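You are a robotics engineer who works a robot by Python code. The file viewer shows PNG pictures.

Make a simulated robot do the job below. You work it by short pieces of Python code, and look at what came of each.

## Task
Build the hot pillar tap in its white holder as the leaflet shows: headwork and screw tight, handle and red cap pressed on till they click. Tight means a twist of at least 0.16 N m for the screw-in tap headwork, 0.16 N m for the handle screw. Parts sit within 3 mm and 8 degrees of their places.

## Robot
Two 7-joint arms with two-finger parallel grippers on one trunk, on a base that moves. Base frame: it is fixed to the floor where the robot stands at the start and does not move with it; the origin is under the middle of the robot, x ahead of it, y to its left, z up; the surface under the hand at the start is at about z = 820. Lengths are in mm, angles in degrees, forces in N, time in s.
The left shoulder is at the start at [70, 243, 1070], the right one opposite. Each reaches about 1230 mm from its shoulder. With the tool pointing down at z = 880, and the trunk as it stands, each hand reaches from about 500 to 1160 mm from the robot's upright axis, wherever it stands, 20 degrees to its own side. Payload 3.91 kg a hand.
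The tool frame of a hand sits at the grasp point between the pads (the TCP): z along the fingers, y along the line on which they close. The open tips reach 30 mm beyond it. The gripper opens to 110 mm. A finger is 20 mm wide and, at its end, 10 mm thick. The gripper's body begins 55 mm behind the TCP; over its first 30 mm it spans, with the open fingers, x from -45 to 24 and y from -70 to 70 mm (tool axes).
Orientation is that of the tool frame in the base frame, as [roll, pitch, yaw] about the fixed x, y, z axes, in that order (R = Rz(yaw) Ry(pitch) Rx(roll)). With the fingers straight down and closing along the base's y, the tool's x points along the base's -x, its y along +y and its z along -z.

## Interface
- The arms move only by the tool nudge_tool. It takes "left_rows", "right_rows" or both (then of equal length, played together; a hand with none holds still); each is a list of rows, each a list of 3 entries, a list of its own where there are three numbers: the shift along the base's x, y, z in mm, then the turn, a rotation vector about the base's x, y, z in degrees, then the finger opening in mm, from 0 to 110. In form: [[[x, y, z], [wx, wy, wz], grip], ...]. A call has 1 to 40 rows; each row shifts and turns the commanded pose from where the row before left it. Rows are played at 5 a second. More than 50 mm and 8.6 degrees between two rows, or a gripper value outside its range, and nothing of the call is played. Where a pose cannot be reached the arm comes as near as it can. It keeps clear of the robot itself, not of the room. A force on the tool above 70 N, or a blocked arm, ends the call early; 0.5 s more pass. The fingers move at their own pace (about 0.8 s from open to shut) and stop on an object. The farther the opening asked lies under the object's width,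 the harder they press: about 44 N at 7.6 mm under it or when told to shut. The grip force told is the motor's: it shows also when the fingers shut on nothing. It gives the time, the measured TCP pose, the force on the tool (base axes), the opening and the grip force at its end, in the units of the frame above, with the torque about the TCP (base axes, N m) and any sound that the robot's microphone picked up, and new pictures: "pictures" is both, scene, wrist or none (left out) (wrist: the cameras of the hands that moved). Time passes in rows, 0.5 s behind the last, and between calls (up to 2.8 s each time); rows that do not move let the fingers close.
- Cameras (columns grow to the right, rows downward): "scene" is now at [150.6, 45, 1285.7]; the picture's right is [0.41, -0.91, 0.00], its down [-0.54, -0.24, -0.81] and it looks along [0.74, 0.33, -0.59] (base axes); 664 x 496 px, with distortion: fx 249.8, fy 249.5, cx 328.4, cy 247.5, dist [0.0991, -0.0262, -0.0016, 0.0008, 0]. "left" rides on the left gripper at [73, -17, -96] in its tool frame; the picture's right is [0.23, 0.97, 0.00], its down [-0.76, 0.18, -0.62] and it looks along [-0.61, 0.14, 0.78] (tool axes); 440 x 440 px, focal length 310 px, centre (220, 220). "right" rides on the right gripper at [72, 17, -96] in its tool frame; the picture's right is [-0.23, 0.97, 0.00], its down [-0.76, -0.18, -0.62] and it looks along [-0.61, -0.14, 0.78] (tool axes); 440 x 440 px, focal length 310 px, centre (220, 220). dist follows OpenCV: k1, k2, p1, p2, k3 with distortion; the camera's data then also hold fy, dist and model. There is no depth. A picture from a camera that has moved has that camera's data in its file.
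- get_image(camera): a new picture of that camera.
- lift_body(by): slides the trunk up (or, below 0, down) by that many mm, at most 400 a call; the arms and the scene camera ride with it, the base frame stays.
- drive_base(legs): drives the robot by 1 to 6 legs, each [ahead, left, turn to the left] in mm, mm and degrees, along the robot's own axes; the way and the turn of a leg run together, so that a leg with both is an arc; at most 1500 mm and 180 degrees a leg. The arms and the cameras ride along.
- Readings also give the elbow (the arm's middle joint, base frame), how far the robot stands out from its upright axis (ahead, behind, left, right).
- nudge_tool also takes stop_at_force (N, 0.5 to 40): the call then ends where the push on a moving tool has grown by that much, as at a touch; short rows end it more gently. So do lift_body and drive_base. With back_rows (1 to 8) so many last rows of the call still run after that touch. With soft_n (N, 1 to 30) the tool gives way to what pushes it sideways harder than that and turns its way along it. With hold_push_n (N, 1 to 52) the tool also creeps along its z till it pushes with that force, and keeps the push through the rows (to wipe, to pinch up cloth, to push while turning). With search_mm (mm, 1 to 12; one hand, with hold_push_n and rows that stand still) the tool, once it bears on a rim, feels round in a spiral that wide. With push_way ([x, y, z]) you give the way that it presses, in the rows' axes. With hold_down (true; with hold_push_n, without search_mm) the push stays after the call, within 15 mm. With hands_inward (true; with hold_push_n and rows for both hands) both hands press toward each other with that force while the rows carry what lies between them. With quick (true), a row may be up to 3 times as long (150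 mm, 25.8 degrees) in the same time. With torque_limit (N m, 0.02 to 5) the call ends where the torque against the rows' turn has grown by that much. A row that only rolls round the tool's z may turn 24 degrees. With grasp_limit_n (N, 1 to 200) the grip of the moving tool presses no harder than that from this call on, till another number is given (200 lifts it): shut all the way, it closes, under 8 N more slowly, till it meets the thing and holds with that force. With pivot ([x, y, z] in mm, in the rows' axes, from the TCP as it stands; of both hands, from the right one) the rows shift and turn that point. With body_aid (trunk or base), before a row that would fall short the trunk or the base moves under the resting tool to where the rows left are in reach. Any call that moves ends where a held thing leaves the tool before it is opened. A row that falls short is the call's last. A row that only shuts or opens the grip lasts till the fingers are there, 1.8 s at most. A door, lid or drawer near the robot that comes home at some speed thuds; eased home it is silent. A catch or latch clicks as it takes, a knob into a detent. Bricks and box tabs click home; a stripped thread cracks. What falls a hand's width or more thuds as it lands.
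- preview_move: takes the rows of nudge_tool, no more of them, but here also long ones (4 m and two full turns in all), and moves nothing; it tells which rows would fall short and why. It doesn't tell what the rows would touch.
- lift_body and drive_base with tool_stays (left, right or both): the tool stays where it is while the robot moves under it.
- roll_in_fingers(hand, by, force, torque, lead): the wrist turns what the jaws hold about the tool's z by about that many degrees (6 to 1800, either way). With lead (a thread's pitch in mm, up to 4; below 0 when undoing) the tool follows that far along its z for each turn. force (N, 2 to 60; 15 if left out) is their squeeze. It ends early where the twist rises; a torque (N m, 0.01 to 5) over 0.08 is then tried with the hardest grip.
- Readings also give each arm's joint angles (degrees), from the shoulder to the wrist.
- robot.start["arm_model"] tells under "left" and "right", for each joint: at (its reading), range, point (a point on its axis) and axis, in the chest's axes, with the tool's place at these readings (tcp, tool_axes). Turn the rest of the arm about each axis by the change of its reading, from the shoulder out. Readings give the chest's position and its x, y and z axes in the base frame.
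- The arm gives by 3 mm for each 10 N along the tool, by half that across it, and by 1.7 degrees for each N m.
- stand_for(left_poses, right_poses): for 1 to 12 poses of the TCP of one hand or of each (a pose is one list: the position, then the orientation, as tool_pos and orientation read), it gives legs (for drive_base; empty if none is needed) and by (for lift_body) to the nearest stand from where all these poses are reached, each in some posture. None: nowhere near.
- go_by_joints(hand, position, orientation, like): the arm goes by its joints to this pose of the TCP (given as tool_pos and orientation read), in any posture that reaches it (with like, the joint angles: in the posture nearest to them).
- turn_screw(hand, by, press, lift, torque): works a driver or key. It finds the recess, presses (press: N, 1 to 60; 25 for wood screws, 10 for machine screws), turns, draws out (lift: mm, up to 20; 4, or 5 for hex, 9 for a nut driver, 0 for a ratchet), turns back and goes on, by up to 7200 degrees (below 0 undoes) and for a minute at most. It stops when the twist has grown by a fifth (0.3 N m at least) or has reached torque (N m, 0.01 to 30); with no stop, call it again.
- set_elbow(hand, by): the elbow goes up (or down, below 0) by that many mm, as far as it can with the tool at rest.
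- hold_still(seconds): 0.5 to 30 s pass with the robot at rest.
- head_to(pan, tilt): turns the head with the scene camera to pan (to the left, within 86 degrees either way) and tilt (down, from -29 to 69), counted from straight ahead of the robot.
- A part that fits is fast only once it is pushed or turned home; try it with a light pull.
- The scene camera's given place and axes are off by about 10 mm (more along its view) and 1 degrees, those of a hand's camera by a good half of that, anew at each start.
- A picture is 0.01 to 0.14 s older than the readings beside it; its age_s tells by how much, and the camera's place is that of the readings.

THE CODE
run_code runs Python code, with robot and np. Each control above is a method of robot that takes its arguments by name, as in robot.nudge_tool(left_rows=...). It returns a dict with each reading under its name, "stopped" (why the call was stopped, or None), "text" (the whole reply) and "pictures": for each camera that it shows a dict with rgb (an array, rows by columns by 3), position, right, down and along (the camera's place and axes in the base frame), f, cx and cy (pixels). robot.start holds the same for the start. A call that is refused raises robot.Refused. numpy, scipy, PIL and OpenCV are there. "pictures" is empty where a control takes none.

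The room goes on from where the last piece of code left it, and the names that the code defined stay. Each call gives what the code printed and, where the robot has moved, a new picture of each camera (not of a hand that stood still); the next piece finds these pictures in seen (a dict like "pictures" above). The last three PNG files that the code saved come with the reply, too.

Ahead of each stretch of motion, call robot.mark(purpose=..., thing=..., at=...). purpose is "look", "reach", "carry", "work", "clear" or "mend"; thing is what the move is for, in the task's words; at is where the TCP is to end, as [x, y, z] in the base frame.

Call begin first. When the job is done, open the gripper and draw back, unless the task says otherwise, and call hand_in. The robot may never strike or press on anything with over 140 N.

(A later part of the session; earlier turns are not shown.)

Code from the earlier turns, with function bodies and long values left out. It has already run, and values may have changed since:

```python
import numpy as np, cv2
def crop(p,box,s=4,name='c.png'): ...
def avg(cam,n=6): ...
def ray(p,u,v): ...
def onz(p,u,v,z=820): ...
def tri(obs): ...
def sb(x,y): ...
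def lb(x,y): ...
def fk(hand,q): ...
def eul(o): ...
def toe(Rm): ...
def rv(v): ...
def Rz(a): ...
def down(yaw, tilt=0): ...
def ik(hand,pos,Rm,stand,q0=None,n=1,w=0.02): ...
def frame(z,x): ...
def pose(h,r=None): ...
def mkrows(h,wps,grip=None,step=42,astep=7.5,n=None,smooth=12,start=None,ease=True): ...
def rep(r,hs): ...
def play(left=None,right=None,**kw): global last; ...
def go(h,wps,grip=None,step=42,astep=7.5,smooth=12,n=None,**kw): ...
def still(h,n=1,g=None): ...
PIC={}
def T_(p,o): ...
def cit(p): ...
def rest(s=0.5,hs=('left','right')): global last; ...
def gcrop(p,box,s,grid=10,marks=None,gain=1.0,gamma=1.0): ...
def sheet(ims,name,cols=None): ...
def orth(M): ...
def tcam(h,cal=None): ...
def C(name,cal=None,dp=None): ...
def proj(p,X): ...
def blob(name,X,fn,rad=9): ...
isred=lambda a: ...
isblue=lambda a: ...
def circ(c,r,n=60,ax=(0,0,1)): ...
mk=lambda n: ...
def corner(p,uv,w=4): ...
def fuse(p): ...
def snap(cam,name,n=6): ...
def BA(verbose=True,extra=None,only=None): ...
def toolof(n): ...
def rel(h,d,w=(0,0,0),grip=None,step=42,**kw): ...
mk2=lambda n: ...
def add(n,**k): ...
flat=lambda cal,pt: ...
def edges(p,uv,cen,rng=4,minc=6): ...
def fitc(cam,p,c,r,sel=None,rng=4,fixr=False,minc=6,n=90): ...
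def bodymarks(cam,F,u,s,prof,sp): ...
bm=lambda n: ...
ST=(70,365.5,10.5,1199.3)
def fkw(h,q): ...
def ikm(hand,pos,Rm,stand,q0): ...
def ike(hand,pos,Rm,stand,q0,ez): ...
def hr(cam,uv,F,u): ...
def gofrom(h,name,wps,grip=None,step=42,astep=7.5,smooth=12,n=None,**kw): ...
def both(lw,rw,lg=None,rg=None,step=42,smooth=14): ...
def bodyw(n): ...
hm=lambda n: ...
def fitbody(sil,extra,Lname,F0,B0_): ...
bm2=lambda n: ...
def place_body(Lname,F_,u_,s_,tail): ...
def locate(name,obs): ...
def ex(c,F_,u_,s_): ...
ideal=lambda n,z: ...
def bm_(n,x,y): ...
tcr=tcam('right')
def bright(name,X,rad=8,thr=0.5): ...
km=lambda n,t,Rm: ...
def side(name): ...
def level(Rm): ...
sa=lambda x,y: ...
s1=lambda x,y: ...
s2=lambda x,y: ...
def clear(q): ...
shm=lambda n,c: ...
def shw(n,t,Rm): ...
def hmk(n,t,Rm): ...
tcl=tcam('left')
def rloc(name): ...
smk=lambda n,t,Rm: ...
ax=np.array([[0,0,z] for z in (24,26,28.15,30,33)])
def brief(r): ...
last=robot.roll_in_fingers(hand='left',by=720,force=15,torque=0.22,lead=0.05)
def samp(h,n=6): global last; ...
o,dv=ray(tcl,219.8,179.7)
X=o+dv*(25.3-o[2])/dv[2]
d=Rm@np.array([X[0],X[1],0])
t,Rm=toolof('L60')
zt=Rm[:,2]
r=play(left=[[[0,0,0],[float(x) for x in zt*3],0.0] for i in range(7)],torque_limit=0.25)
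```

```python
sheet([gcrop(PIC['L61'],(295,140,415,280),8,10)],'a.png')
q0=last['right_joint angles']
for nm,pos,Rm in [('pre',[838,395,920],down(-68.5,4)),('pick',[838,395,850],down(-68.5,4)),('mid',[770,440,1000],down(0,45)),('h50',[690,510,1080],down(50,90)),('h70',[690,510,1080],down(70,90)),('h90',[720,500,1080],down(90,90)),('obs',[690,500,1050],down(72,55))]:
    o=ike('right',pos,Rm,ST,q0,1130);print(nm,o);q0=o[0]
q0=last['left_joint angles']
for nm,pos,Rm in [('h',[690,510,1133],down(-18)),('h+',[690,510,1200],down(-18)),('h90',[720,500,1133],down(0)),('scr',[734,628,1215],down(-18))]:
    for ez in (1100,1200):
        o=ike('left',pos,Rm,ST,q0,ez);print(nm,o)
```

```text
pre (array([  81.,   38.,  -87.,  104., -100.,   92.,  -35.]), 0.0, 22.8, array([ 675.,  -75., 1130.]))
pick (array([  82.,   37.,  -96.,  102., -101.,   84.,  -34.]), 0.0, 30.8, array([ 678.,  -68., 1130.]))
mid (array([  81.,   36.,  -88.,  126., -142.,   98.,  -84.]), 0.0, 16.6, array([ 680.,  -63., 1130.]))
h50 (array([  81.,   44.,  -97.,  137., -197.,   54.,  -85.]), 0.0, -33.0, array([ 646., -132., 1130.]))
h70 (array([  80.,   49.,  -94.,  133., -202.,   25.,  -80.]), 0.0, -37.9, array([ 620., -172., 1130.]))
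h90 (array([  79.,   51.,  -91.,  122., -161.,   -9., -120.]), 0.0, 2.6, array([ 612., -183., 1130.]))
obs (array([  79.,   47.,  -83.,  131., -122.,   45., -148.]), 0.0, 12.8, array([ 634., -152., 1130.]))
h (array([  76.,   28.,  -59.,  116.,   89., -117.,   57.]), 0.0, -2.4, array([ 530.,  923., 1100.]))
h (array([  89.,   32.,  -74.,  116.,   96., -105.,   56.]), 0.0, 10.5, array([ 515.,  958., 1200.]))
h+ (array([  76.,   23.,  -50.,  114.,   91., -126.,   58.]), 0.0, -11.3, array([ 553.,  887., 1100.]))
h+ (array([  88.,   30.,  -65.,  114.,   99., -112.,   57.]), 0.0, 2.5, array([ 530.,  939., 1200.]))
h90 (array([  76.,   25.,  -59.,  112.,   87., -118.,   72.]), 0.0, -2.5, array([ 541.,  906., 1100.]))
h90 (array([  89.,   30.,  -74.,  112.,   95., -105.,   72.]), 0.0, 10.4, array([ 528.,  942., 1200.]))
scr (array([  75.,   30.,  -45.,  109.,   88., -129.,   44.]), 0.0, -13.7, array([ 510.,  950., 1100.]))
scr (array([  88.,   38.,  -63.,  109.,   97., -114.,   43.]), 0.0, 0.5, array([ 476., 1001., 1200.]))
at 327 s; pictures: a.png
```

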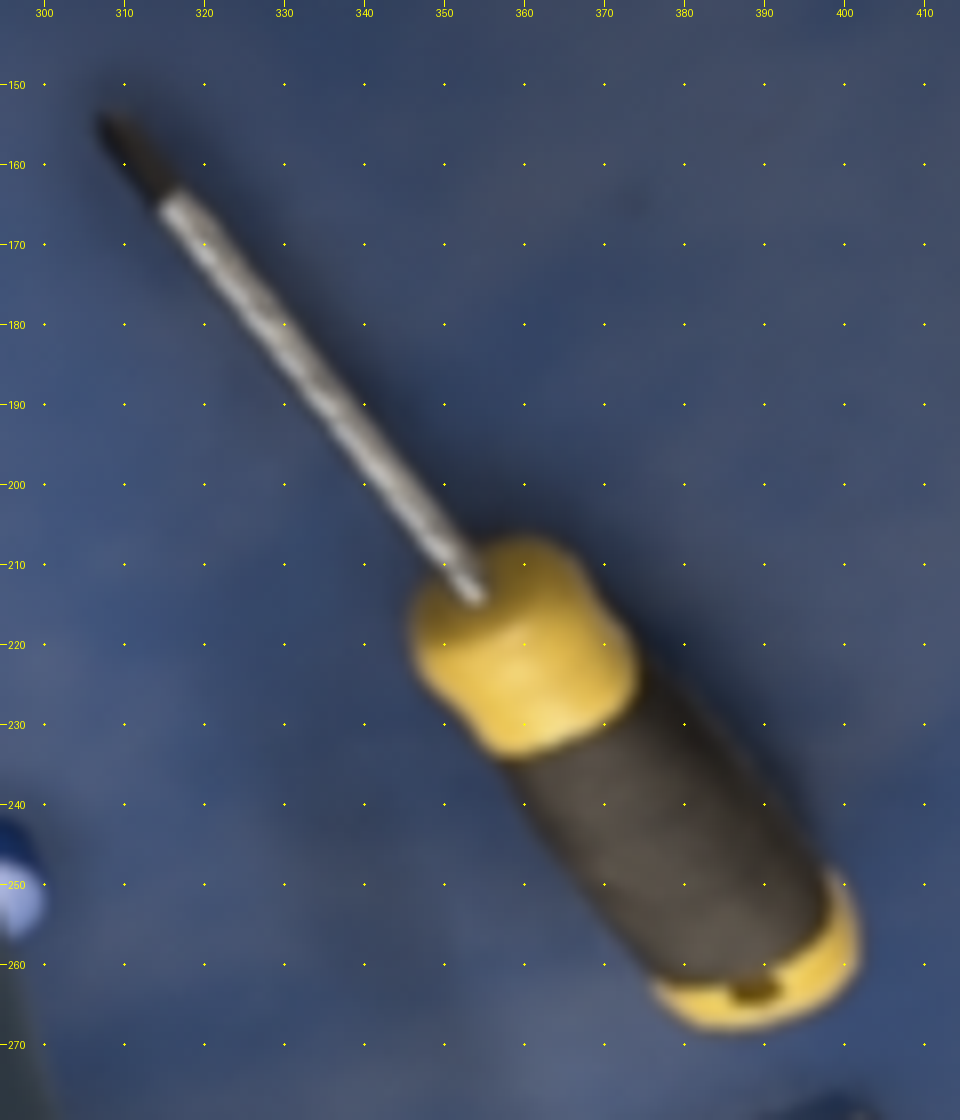

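```python
A_=tri([(C('R2'),227,31),(C('L61'),308.3,154.3),(C('R35'),409,193.5),(C('R8'),206,290),(C('R24'),164.5,193),(C('R3'),132,164.7)]);print(A_)
K_=tri([(C('R2'),219,35.3),(C('L61'),316,164.3),(C('R24'),156.8,204.3),(C('S13'),365.3,267.7)]);print(K_)
B_=tri([(C('R2'),169.5,61.5),(C('L61'),354.5,213.8),(C('R8'),93,290.5),(C('R24'),121.8,255.3),(C('S13'),393.3,266)]);print(B_)
DA=A_[0];du=B_[0]-DA;print(np.linalg.norm(du));du/=np.linalg.norm(du);print(du,np.degrees(np.arctan2(du[1],du[0])),np.degrees(np.arcsin(du[2])))
def ring(c,axv,r,n=40):
    e1=np.cross(axv,[0,0,1.]) if abs(axv[2])<0.9 else np.cross(axv,[1.,0,0]);e1/=np.linalg.norm(e1);e2=np.cross(axv,e1)
    a=np.linspace(0,2*np.pi,n,endpoint=False);return c+r*(np.outer(np.cos(a),e1)+np.outer(np.sin(a),e2))
prof=[(108,13),(128,13.5),(160,16),(196,16)]
def dmarks(cam,A,u): return [(proj(cam,ring(A+u*s,u,r)),(255,0,0)) for s,r in prof]+[(proj(cam,np.array([A,A+u*101,A+u*208])),(0,255,0))]
sheet([gcrop(PIC['L61'],(335,195,415,280),8,10,dmarks(C('L61'),DA,du)),gcrop(PIC['R24'],(60,235,145,320),8,10,dmarks(C('R24'),DA,du)),gcrop(PIC['R2'],(100,45,180,110),8,10,dmarks(C('R2'),DA,du)),gcrop(PIC['S13'],(380,245,445,285),10,10,dmarks(C('S13'),DA,du)),gcrop(PIC['R8'],(0,255,110,320),6,10,dmarks(C('R8'),DA,du))],'a.png',2)
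```

```text
(array([788.88, 516.84, 826.71]), [0.79, 2.45, 0.85, 0.87, 0.29, 1.15])
(array([794.16, 503.65, 831.45]), [0.84, 1.65, 0.47, 0.86])
(array([826.64, 423.2 , 835.48]), [1.37, 1.8, 1.44, 1.02, 0.79])
101.34548119287376
[ 0.37 -0.92  0.09] -68.03685884047705 4.961831452959621
at 327 s; pictures: a.png
```

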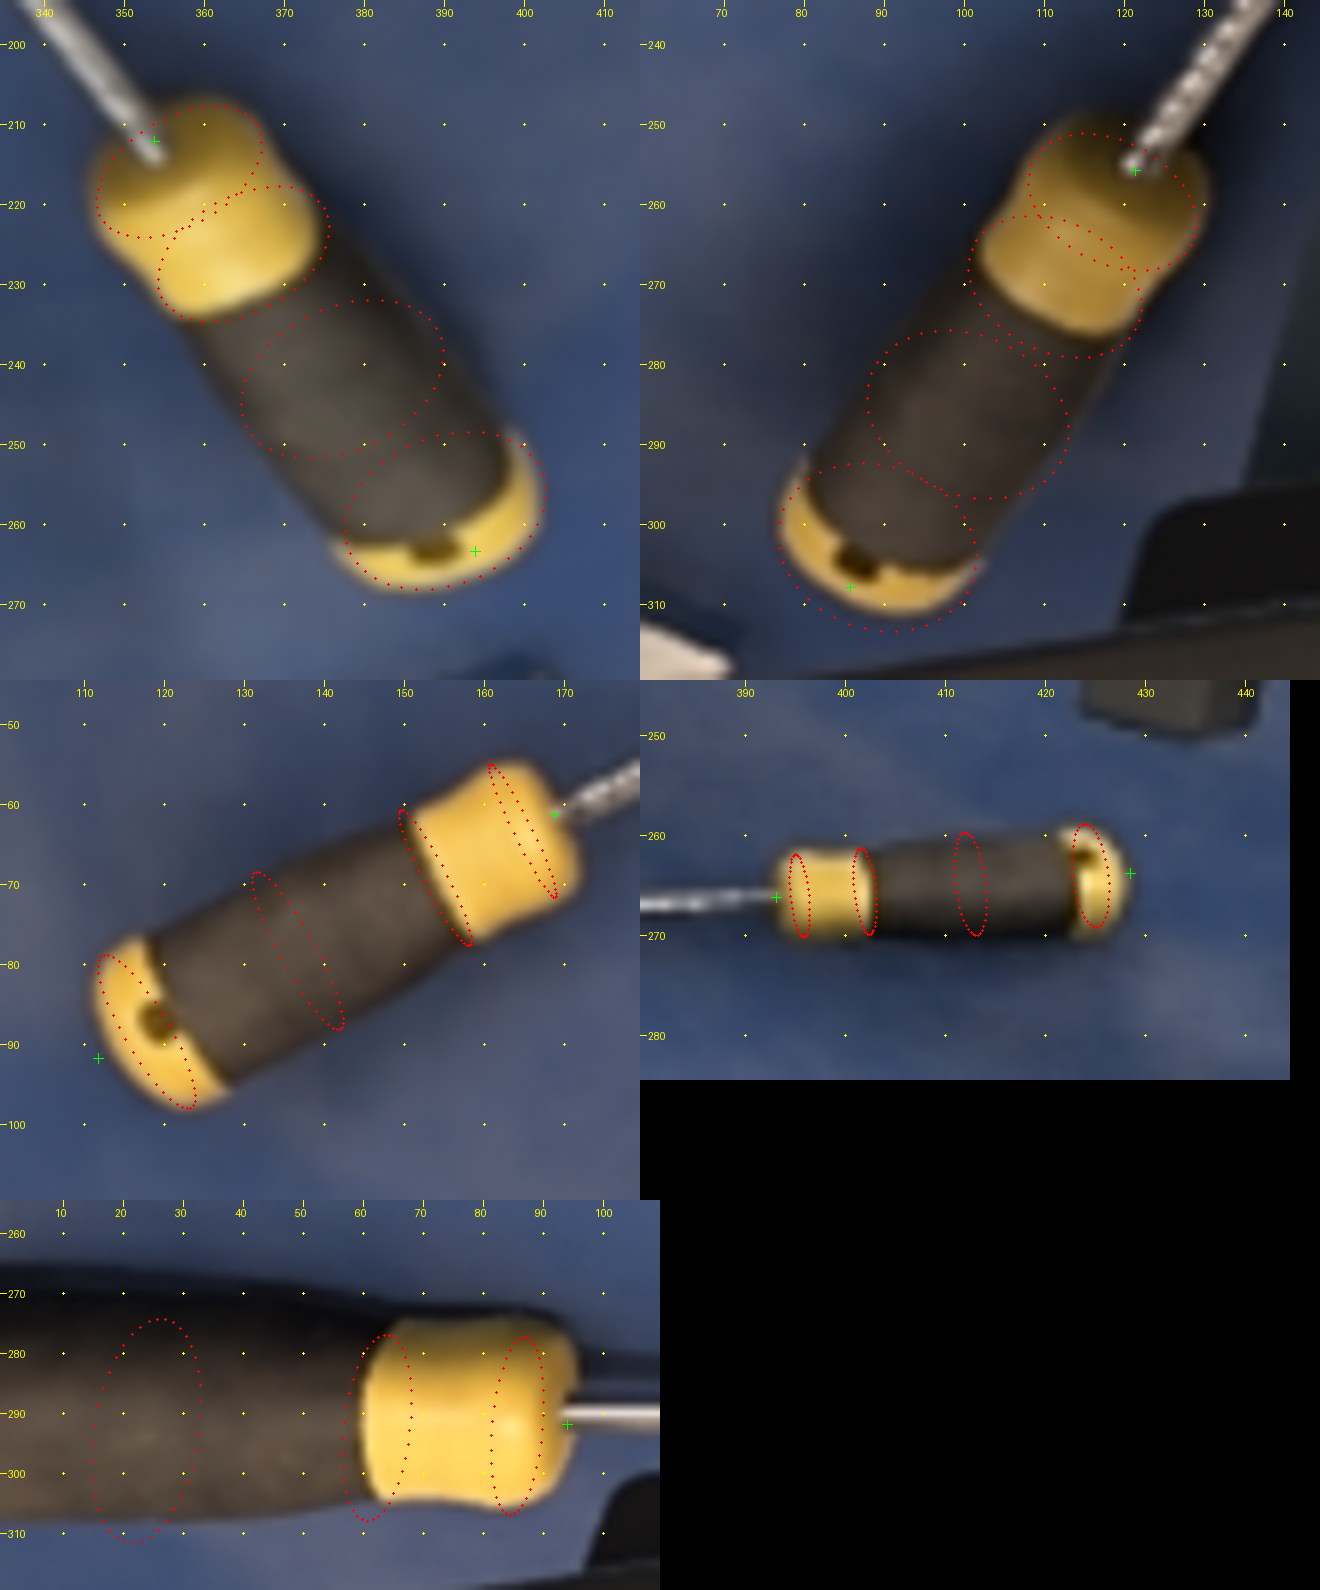

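```python
DA=np.array([789,517,828.5]);YD=-68.8;du=np.array([np.cos(np.radians(YD)),np.sin(np.radians(YD)),0.048]);du/=np.linalg.norm(du)
G=DA+138*du;print(G)
def prev(h,wps,**k):
    rows=mkrows(h,wps,n=40,**k);r=robot.preview_move(**{h+'_rows':rows});return r['text'][:420]
for tl in (90,75):
  for ph in (30,50,70,95):
    for HP in ([700,515,1040],):
        w=[([G[0],G[1],850],down(YD,tl-87)),([G[0]-15,G[1]+10,950],down(YD+15,tl-80)),([770,440,1030],down((YD+ph)/2,tl-42)),(HP,down(ph,tl))]
        print(tl,ph,HP,prev('right',w));print('   ',[ike('right',HP,down(ph,tl),ST,[80,45,-90,133,-150,40,-120],ez)[0] for ez in (980,1050,1130)])
```

```text
[838.85 388.49 835.12]
90 30 [700, 515, 1040] right hand would fall short: row 38, 39 (row 38: joint 3, 5 at its end (1 is at the shoulder); short by 8.0 mm and 6.0 degrees; another posture of the arm reaches the last pose; with body_aid the robot looks for a place from which the rows are in reach)
    [array([  61.,   36.,  -82.,  135., -201.,   76., -100.]), array([  71.,   36.,  -93.,  135., -200.,   79.,  -91.]), array([  82.,   35., -104.,  135., -199.,   83.,  -82.])]
90 50 [700, 515, 1040] right hand would fall short: row 35, 36, 37, 38, 39 (row 35: joint 5 at its end (1 is at the shoulder); short by 5.0 mm and 3.0 degrees; another posture of the arm reaches the last pose; with body_aid the robot looks for a place from which the rows are in reach)
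    [array([  57.,   43.,  -76.,  134., -195.,   48., -103.]), array([  69.,   44.,  -89.,  134., -200.,   50.,  -91.]), array([  81.,   43., -102.,  134., -203.,   54.,  -80.])]
90 70 [700, 515, 1040] every row is in reach
    [array([  55.,   47.,  -70.,  130., -176.,   20., -118.]), array([  67.,   48.,  -84.,  130., -197.,   21.,  -93.]), array([  81.,   48., -100.,  130., -214.,   25.,  -70.])]
90 95 [700, 515, 1040] every row is in reach
    [array([  55.,   46.,  -66.,  121., -411.,   19.,  120.]), array([  66.,   48.,  -80.,  121., -201.,  -13.,  -86.]), array([  80.,   49.,  -97.,  121., -154.,  -14., -130.])]
75 30 [700, 515, 1040] right hand would fall short: row 39, 40 (row 39: joint 5 at its end (1 is at the shoulder); short by 9.0 mm and 5.0 degrees; another posture of the arm reaches the last pose; with body_aid the robot looks for a place from which the rows are in reach)
    [array([  61.,   35.,  -76.,  136., -181.,   81., -108.]), array([  71.,   36.,  -85.,  136., -180.,   81.,  -99.]), array([  82.,   36.,  -97.,  136., -178.,   81.,  -89.])]
75 50 [700, 515, 1040] right hand would fall short: row 38 (row 38: joint 5 at its end (1 is at the shoulder); short by 4.0 mm and 2.0 degrees; another posture of the arm reaches the last pose; with body_aid the robot looks for a place from which the rows are in reach)
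    [array([  58.,   41.,  -70.,  135., -169.,   56., -120.]), array([  68.,   43.,  -82.,  135., -172.,   54., -109.]), array([  81.,   43.,  -95.,  135., -176.,   53.,  -97.])]
75 70 [700, 515, 1040] every row is in reach
    [array([  55.,   45.,  -65.,  131., -142.,   35., -147.]), array([  66.,   47.,  -78.,  131., -150.,   30., -133.]), array([  80.,   48.,  -93.,  131., -163.,   26., -114.])]
75 95 [700, 515, 1040] every row is in reach
    [array([  55.,   44.,  -61.,  122.,  -82.,   33., -208.]), array([  66.,   47.,  -75.,  122.,  -75.,   25., -211.]), array([  80.,   48.,  -90.,  122.,  -60.,   16., -222.])]
at 327 s; pictures: scene
```

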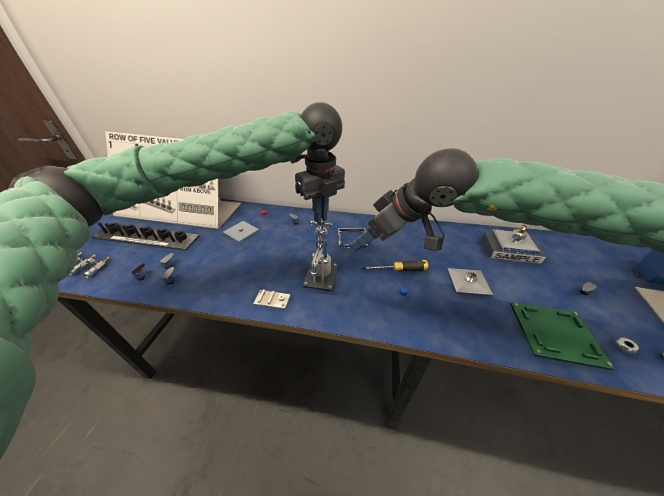

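```python
G=DA+133*du;RP=down(YD,-12.2);zP=RP[:,2]
PICK=G-zP*17.5;print(G,PICK,'lowest finger corner',(PICK+zP*28.15)[2]-10*np.sin(np.radians(12.2)))
robot.mark(purpose='reach',thing='screwdriver',at=[float(x) for x in PICK])
rw=[([745,440,1020],down(20,18)),(PICK-zP*95,down(YD+15,-10)),(PICK-zP*45,RP)]
rr=mkrows('right',rw,56,smooth=20);n=len(rr);print(n)
p,Rm=pose('left')
ll=[[[0,0,0],[0,0,0],52.0]]*3+mkrows('left',[([p[0],p[1],1085],down(-115)),([722,590,1122],down(-15))],52,n=n-3)
print(robot.preview_move(left_rows=ll,right_rows=rr)['text'])
r=play(left=ll,right=rr)
snap('right','R59');snap('left','L62');snap('scene','S14')
sheet([gcrop(PIC['R59'],(100,0,340,320),3.5,20,dmarks(C('R59'),DA,du)+[(proj(tcr,np.array([[0,0,17.5+45.],[0,0,17.5]])),(0,255,255))])],'a.png')
```

```text
[837.04 393.14 834.88] [838.38 389.7  851.98] lowest finger corner 822.3539310772962
21
every row is in reach
left pos [721.5, 592.3, 1122.7] ori [179.9, -0.5, 164.6] F [-0.7, -0.1, -0.7] T [-0.01, -0.03, 0.05] open 51.9 gf 0.0 q [90.7, 39.6, -76.4, 113.8, 95.9, -102.7, 48.9] elb [467.2, 1013.0, 1209.0]
right pos [840.2, 383.3, 895.0] ori [-179.8, -12.2, 111.2] F [-0.9, -0.2, -0.2] T [0.0, 0.02, 0.0] open 56.1 gf 0.0 q [73.5, 42.5, -79.7, 103.7, -94.2, 82.4, -41.2] elb [644.6, -116.4, 1078.1]
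  t 331.9 stopped None chest [79.5, 370.2, 1194.3] ["left joints allow a turn about the tool's z of: [220.0, -120.0]", "right joints allow a turn about the tool's z of: [210.0, -130.0]"]
at 332 s; pictures: scene, right, left, a.png
```

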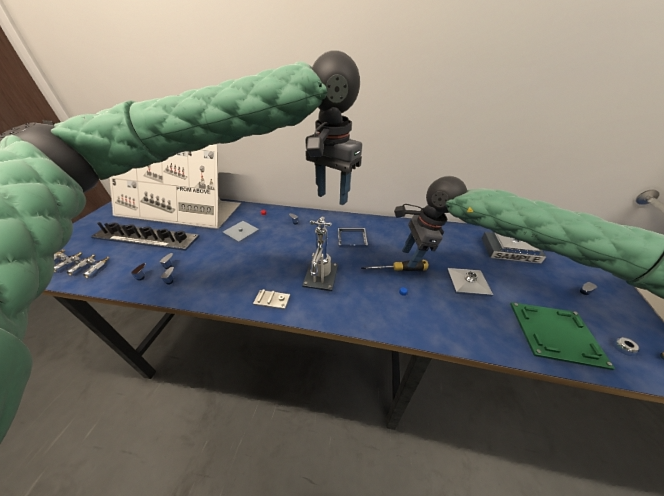

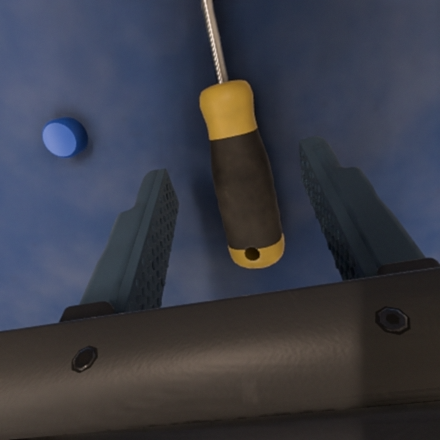

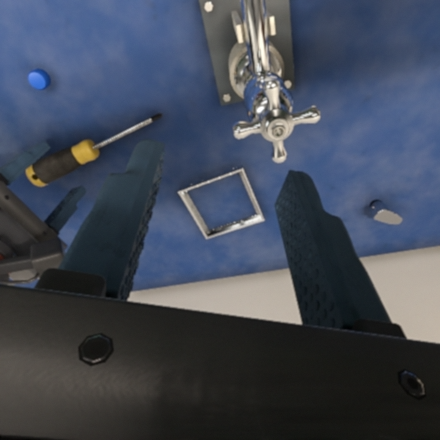

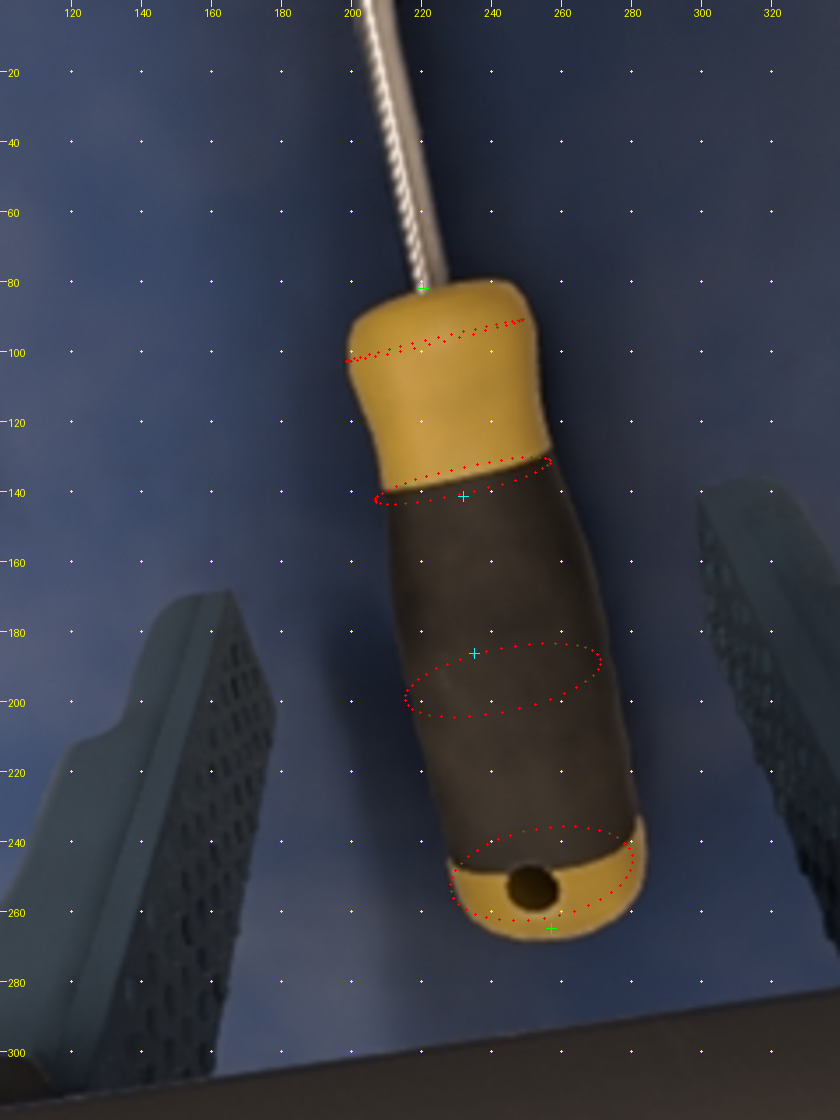

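```python
t,Rm=toolof('R59');print(t)
tgt=PICK+RP[:,1]*0.9+np.array([0,0,0.8])+du*1.0
d=tgt-t;print(d)
r=play(right=[[[float(x) for x in d*f],[0,0,0],50.0] for f in (0.3,0.35,0.2)])
r=play(right=[[[float(x) for x in d*f],[0,0,0],50.0] for f in (0.08,0.07)],stop_at_force=4)
r=play(right=still('right',2,0),grasp_limit_n=200)
snap('right','R60');snap('left','L63');snap('scene','S15')
TPK,RPK=toolof('R60');print(TPK)
sheet([gcrop(PIC['R60'],(100,0,340,320),3,20,dmarks(C('R60'),DA,du)),gcrop(PIC['L63'],(0,90,180,250),6,20,dmarks(C('L63'),DA,du))],'a.png')
```

```text
[840.85 383.09 895.23]
[ -1.27   6.   -42.4 ]
right pos [838.0, 387.3, 858.6] ori [-179.6, -12.2, 111.1] F [-0.7, -0.8, 0.3] T [0.0, -0.02, -0.01] open 50.4 gf 0.0 q [71.4, 41.9, -80.7, 102.9, -96.3, 80.5, -41.5] elb [643.4, -109.8, 1065.0]
  t 332.9 stopped None chest [80.7, 369.5, 1193.9] ["right joints allow a turn about the tool's z of: [210.0, -130.0]"]
right pos [838.7, 389.4, 853.7] ori [-179.6, -12.2, 111.1] F [0.2, 0.3, 0.7] T [-0.01, 0.02, -0.01] open 50.4 gf 0.1 q [71.1, 41.7, -80.8, 102.5, -96.6, 80.2, -41.6] elb [643.4, -108.3, 1061.3]
  t 333.6 stopped None chest [80.7, 369.6, 1193.9] ["right joints allow a turn about the tool's z of: [210.0, -130.0]"]
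right pos [837.7, 387.5, 852.7] ori [-180.0, -12.2, 111.4] F [0.0, -0.2, 0.3] T [-0.04, 0.01, 0.02] open 30.3 gf 43.8 q [71.0, 41.8, -80.8, 102.8, -96.9, 79.9, -41.6] elb [642.0, -110.7, 1060.1]
  t 334.6 stopped None chest [80.7, 369.5, 1193.9] ['left_mean force: [-0.16, 0.34, -0.01]', 'right_mean force: [-0.25, 0.03, 0.24]', "right joints allow a turn about the tool's z of: [210.0, -130.0]"]
[838.66 387.9  853.63]
at 335 s; pictures: scene, right, a.png
```

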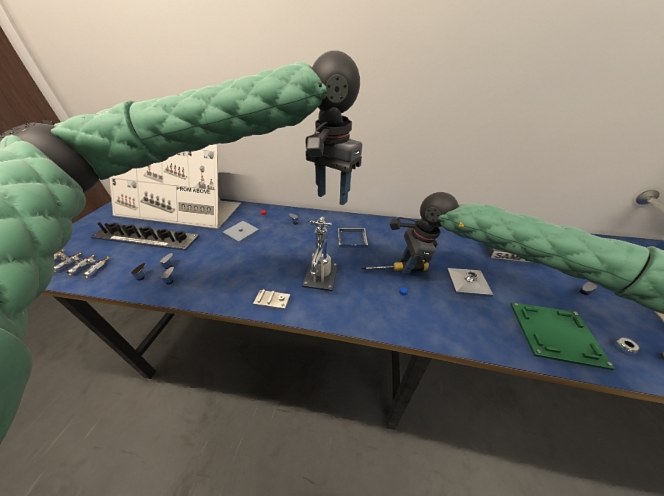

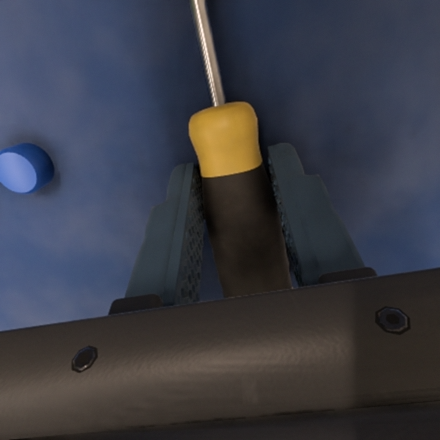

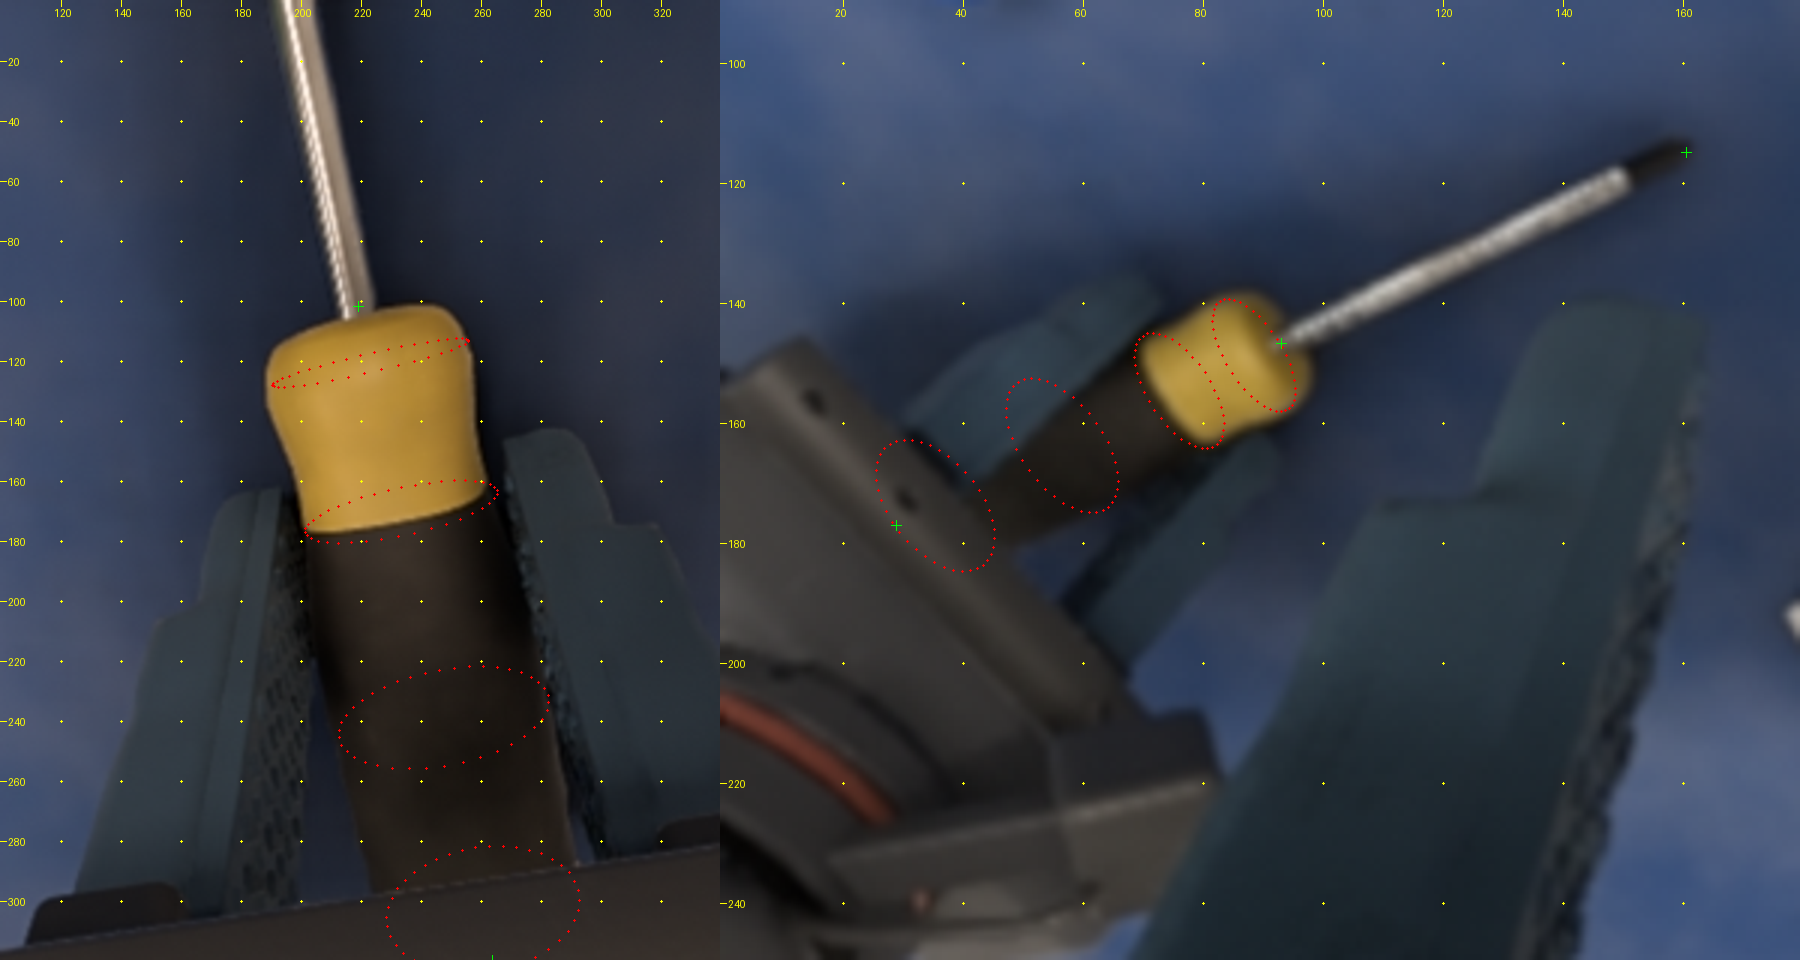

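```python
At=RPK.T@(DA-TPK);ut=RPK.T@du;print(At,ut)
tl=90-np.degrees(np.arctan2(-ut[2],-ut[0]));print(tl)
RH=down(75,tl);print(RH@ut)
HX=np.array([700,505,1000.]);TH=HX-RH@(At+133*ut);print(TH)
rw=[(TPK+[-4,0,45],down(YD+3,-10)),([810,390,975],down(-45,2)),([765,405,1010],down(5,28)),([700,435,1008],down(62,65)),(TH,RH)]
rr=mkrows('right',rw,0,smooth=18,astep=7.2);n=len(rr);print(n)
lrows=mkrows('left',[([700,505,1122],down(-15))],52,step=30)
ll=still('left',n-len(lrows))+lrows
def traj(h,rows):
    p,Rm=pose(h);o=[]
    for r_ in rows:
        p=p+np.array(r_[0]);Rm=rv(r_[1])@Rm;o.append((p,Rm))
    return o
def boxpts(x,y,z,n=5): return np.array([[a,b,c] for a in np.linspace(*x,n) for b in np.linspace(*y,2*n) for c in np.linspace(*z,n)])
def handpts(g):
    return np.r_[boxpts((-10,10),(g/2,g/2+12),(-55,28)),boxpts((-10,10),(-g/2-12,-g/2),(-55,28)),boxpts((-45,24),(-70,70),(-85,-55)),boxpts((-50,30),(-70,70),(-125,-85)),boxpts((-80,45),(-45,45),(-190,-125)),boxpts((55,92),(-38,38),(-120,-82)),boxpts((-55,55),(-55,55),(-310,-190))]
from scipy.spatial.distance import cdist
for (p,Rm),(pl,Rl) in zip(traj('right',rr),traj('left',ll)):
    D=np.array([p+Rm@(At+s*ut) for s in (0,100,150,205)])
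    LP=handpts(52)@Rl.T+pl
    print(p.round(0),'tip',D[0].round(0),'end',D[3].round(0),'hand-hand',cdist(handpts(30)@Rm.T+p,LP).min().round(0),'drv-left',cdist(D,LP).min().round(0))
print(robot.preview_move(left_rows=ll+[[[0,0,-33],[0,0,0],52]]*2,right_rows=rr+still('right',2,0))['text'])
LP=handpts(50)@down(-15).T+[700,505,1055];print(cdist(handpts(30)@RH.T+TH,LP).min())
```

```text
[129.84   0.82  53.89] [-0.97 -0.   -0.26]
75.01147195048247
[ 0. -0.  1.]
[ 695.6   487.05 1006.36]
25
[836. 388. 877.] tip [783. 515. 849.] end [862. 326. 863.] hand-hand 150.0 drv-left 256.0
[831. 388. 909.] tip [769. 510. 875.] end [862. 328. 899.] hand-hand 131.0 drv-left 229.0
[824. 389. 933.] tip [751. 501. 889.] end [861. 332. 926.] hand-hand 106.0 drv-left 214.0
[816. 389. 955.] tip [734. 491. 904.] end [860. 337. 953.] hand-hand 76.0 drv-left 201.0
[809. 390. 974.] tip [719. 480. 914.] end [858. 343. 976.] hand-hand 52.0 drv-left 195.0
[803. 392. 980.] tip [707. 470. 914.] end [857. 351. 986.] hand-hand 35.0 drv-left 199.0
[798. 394. 985.] tip [697. 460. 911.] end [855. 359. 994.] hand-hand 31.0 drv-left 207.0
[792. 396. 989.] tip [689. 449. 909.] end [ 852.  367. 1003.] hand-hand 39.0 drv-left 206.0
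[786. 398. 993.] tip [683. 438. 907.] end [ 848.  376. 1011.] hand-hand 49.0 drv-left 204.0
[781. 400. 998.] tip [679. 427. 905.] end [ 844.  385. 1019.] hand-hand 57.0 drv-left 202.0
[ 775.  402. 1002.] tip [676. 416. 903.] end [ 838.  395. 1028.] hand-hand 59.0 drv-left 197.0
[ 769.  404. 1007.] tip [676. 405. 902.] end [ 831.  404. 1036.] hand-hand 56.0 drv-left 189.0
[ 763.  406. 1010.] tip [676. 398. 899.] end [ 822.  413. 1042.] hand-hand 53.0 drv-left 181.0
[ 756.  409. 1010.] tip [677. 397. 894.] end [ 813.  421. 1046.] hand-hand 62.0 drv-left 168.0
[ 749.  412. 1010.] tip [678. 397. 889.] end [ 802.  428. 1050.] hand-hand 73.0 drv-left 156.0
[ 742.  416. 1009.] tip [681. 398. 884.] end [ 791.  435. 1053.] hand-hand 81.0 drv-left 144.0
[ 735.  419. 1009.] tip [683. 401. 880.] end [ 779.  441. 1056.] hand-hand 87.0 drv-left 132.0
[ 728.  422. 1009.] tip [686. 404. 876.] end [ 767.  446. 1060.] hand-hand 96.0 drv-left 122.0
[ 721.  425. 1009.] tip [689. 409. 873.] end [ 754.  451. 1062.] hand-hand 105.0 drv-left 112.0
[ 715.  428. 1008.] tip [691. 415. 870.] end [ 741.  455. 1065.] hand-hand 117.0 drv-left 105.0
[ 708.  431. 1008.] tip [694. 421. 869.] end [ 728.  458. 1067.] hand-hand 115.0 drv-left 87.0
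[ 701.  437. 1008.] tip [697. 432. 868.] end [ 716.  463. 1069.] hand-hand 101.0 drv-left 60.0
[ 698.  455. 1007.] tip [698. 459. 867.] end [ 708.  479. 1071.] hand-hand 78.0 drv-left 29.0
[ 696.  478. 1007.] tip [699. 492. 867.] end [ 702.  498. 1072.] hand-hand 47.0 drv-left 25.0
[ 696.  487. 1006.] tip [700. 505. 867.] end [ 700.  505. 1072.] hand-hand 37.0 drv-left 34.0
every row is in reach
8.790966046219985
at 335 s; pictures: scene
```

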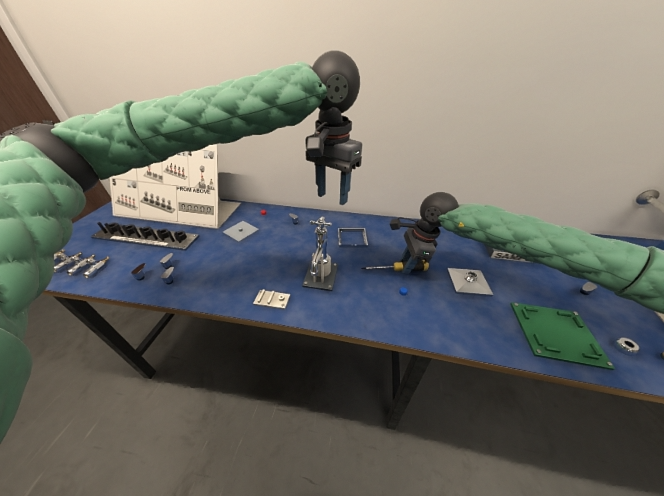

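```python
RWP=[(TPK+[-3,-2,45],down(YD+3,-10)),([815,372,955],down(-45,2)),([770,385,1005],down(5,28)),([700,428,1008],down(62,65))]
rr=mkrows('right',RWP+[(TH,RH)],0,smooth=18,astep=7.2);n=len(rr)
ll=still('left',n-len(lrows))+lrows
robot.mark(purpose='carry',thing='screwdriver',at=[float(x) for x in TH])
r=play(left=ll,right=rr)
snap('right','R61');snap('left','L64');snap('scene','S16')
t,Rm=toolof('R61');A=t+Rm@At;u=Rm@ut;print(t,A,u);print(toolof('L64')[0])
sheet([gcrop(PIC['R61'],(100,0,340,320),3,20,dmarks(C('R61'),A,u)),gcrop(PIC['L64'],(140,30,310,230),4.8,10,dmarks(C('L64'),A,u)),gcrop(PIC['S16'],(320,170,420,310),6.8,10,dmarks(C('S16'),A,u))],'a.png')
```

```text
left pos [700.2, 505.6, 1122.7] ori [180.0, 0.2, 165.2] F [0.1, 0.0, -1.3] T [-0.03, -0.02, 0.03] open 51.9 gf 0.1 q [91.4, 32.3, -77.1, 115.4, 96.3, -101.5, 58.2] elb [511.2, 960.3, 1208.9]
right pos [701.3, 487.1, 1005.1] ori [178.3, 75.1, -107.0] F [1.1, 0.0, -1.3] T [-0.02, 0.02, -0.01] open 30.3 gf 43.9 q [70.1, 51.7, -84.9, 130.1, -149.1, 20.1, -135.3] elb [594.9, -189.3, 1073.3]
  t 340.8 stopped None chest [78.7, 368.7, 1192.5] ["left joints allow a turn about the tool's z of: [230.0, -110.0]", "right joints allow a turn about the tool's z of: [360.0, -50.0]"]
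[ 700.83  487.21 1004.74] [704.1  505.72 865.42] [ 0.01 -0.    1.  ]
[ 700.79  505.71 1122.91]
at 341 s; pictures: scene, right, left
```

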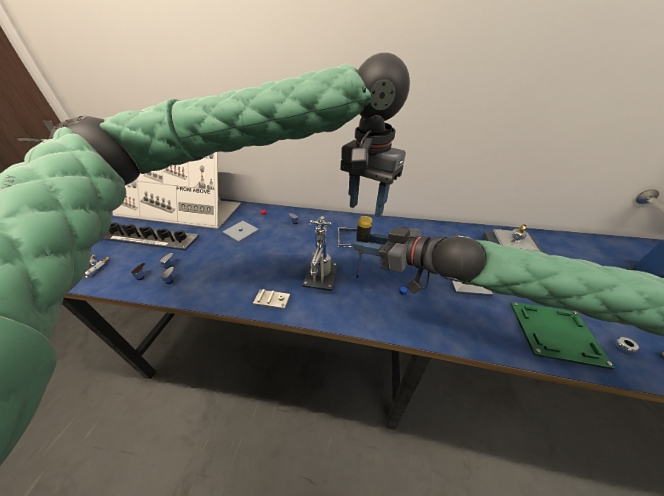

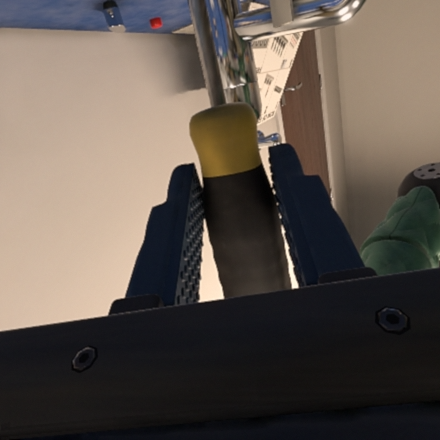

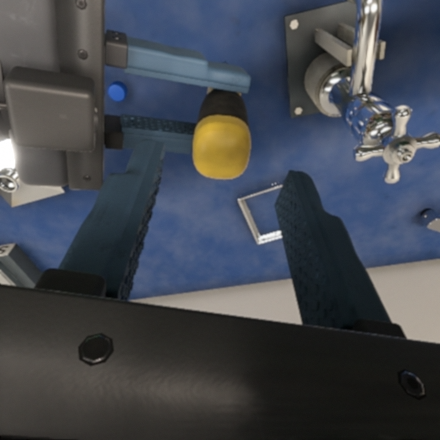

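View a.png

```text
The path a.png is not an absolute path, it should start with `/`. Maybe you meant /a.png?
```

```python
sheet([gcrop(PIC['L64'],(160,0,290,200),5.5,10,dmarks(C('L64'),A,u),gain=1.3),gcrop(PIC['S16'],(330,170,410,290),9,10,dmarks(C('S16'),A,u),gain=1.5)],'b.png')
```

```text
at 341 s; pictures: b.png
```

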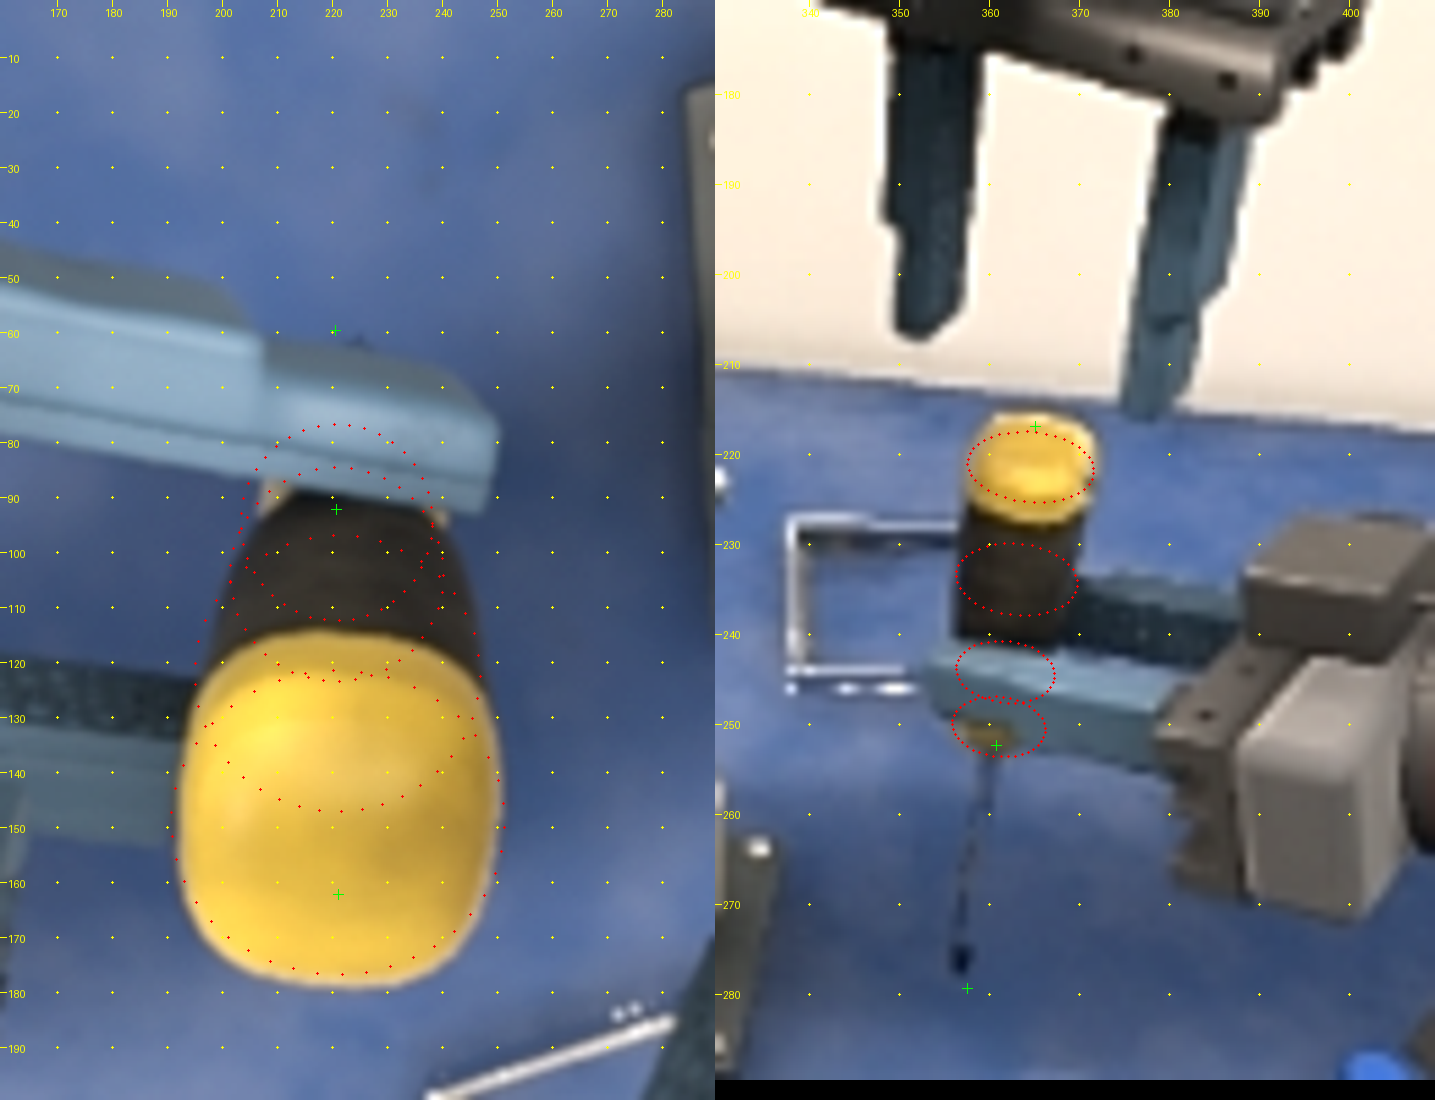

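```python
tl_,Rl=toolof('L64');t,Rm=toolof('R61');ny=Rm[:,1]
def onplane(cam,uv,p0,nn):
    o,dv=ray(cam,*uv);return o+dv*((p0-o)@nn)/(dv@nn)
P1=onplane(C('L64'),(224.5,61),t,ny);P2=onplane(C('L64'),(221.3,147),t,ny);P3=onplane(C('L64'),(223.7,91),t,ny)
print(P1,P3,P2,onplane(C('S16'),(356.8,277.8),t,ny),onplane(C('S16'),(364.7,221.3),t,ny))
u2=(P2-P1)/np.linalg.norm(P2-P1);print(u2*57.3)
GL=P2+u2*(1054-P2[2])/u2[2];RL=frame(-u2,ny);print(GL,toe(RL))
robot.mark(purpose='reach',thing='screwdriver',at=[float(x) for x in GL])
r=go('left',[(GL+u2*45,RL),(GL+u2*12,RL)],48,step=22,smooth=5)
r=play(left=[[[float(x) for x in -u2*4],[0,0,0],48.0]]*3,stop_at_force=4)
snap('right','R62');snap('left','L65');snap('scene','S17')
print(toolof('L65')[0],toolof('R62')[0])
tl_,Rl=toolof('L65')
sheet([gcrop(PIC['R62'],(160,140,320,320),4.5,20,gain=1.5),gcrop(PIC['L65'],(140,50,310,290),3.6,10,dmarks(tcl,np.array([0,0,187.]),np.array([0,0,-1.])),gain=1.3)],'a.png')
```

```text
[706.03 509.71 863.48] [706.14 507.62 960.36] [ 706.11  505.06 1056.57] [705.77 508.6  868.72] [ 706.03  504.66 1061.45]
[ 0.02 -1.38 57.28]
[ 706.11  505.12 1054.  ] [178.68  -0.39 164.61]
left pos [704.6, 504.5, 1065.5] ori [178.7, -0.3, 164.5] F [0.2, 0.4, 0.2] T [0.02, -0.01, 0.02] open 47.7 gf 0.1 q [87.8, 32.2, -80.5, 115.8, 91.0, -99.6, 57.4] elb [515.3, 962.1, 1187.6]
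  t 342.1 stopped None chest [80.2, 368.1, 1198.7] ["left joints allow a turn about the tool's z of: [220.0, -110.0]"]
left pos [707.5, 504.2, 1053.9] ori [178.7, -0.3, 164.5] F [0.0, -0.2, 0.7] T [-0.01, 0.01, -0.02] open 47.7 gf 0.0 q [87.1, 32.2, -80.9, 115.7, 90.0, -99.0, 57.2] elb [513.7, 960.9, 1182.0]
  t 343.1 stopped None chest [80.3, 368.2, 1198.7] ["left joints allow a turn about the tool's z of: [220.0, -110.0]"]
[ 707.27  504.21 1053.47] [ 700.94  487.11 1004.73]
at 343 s; pictures: scene, left, a.png
```

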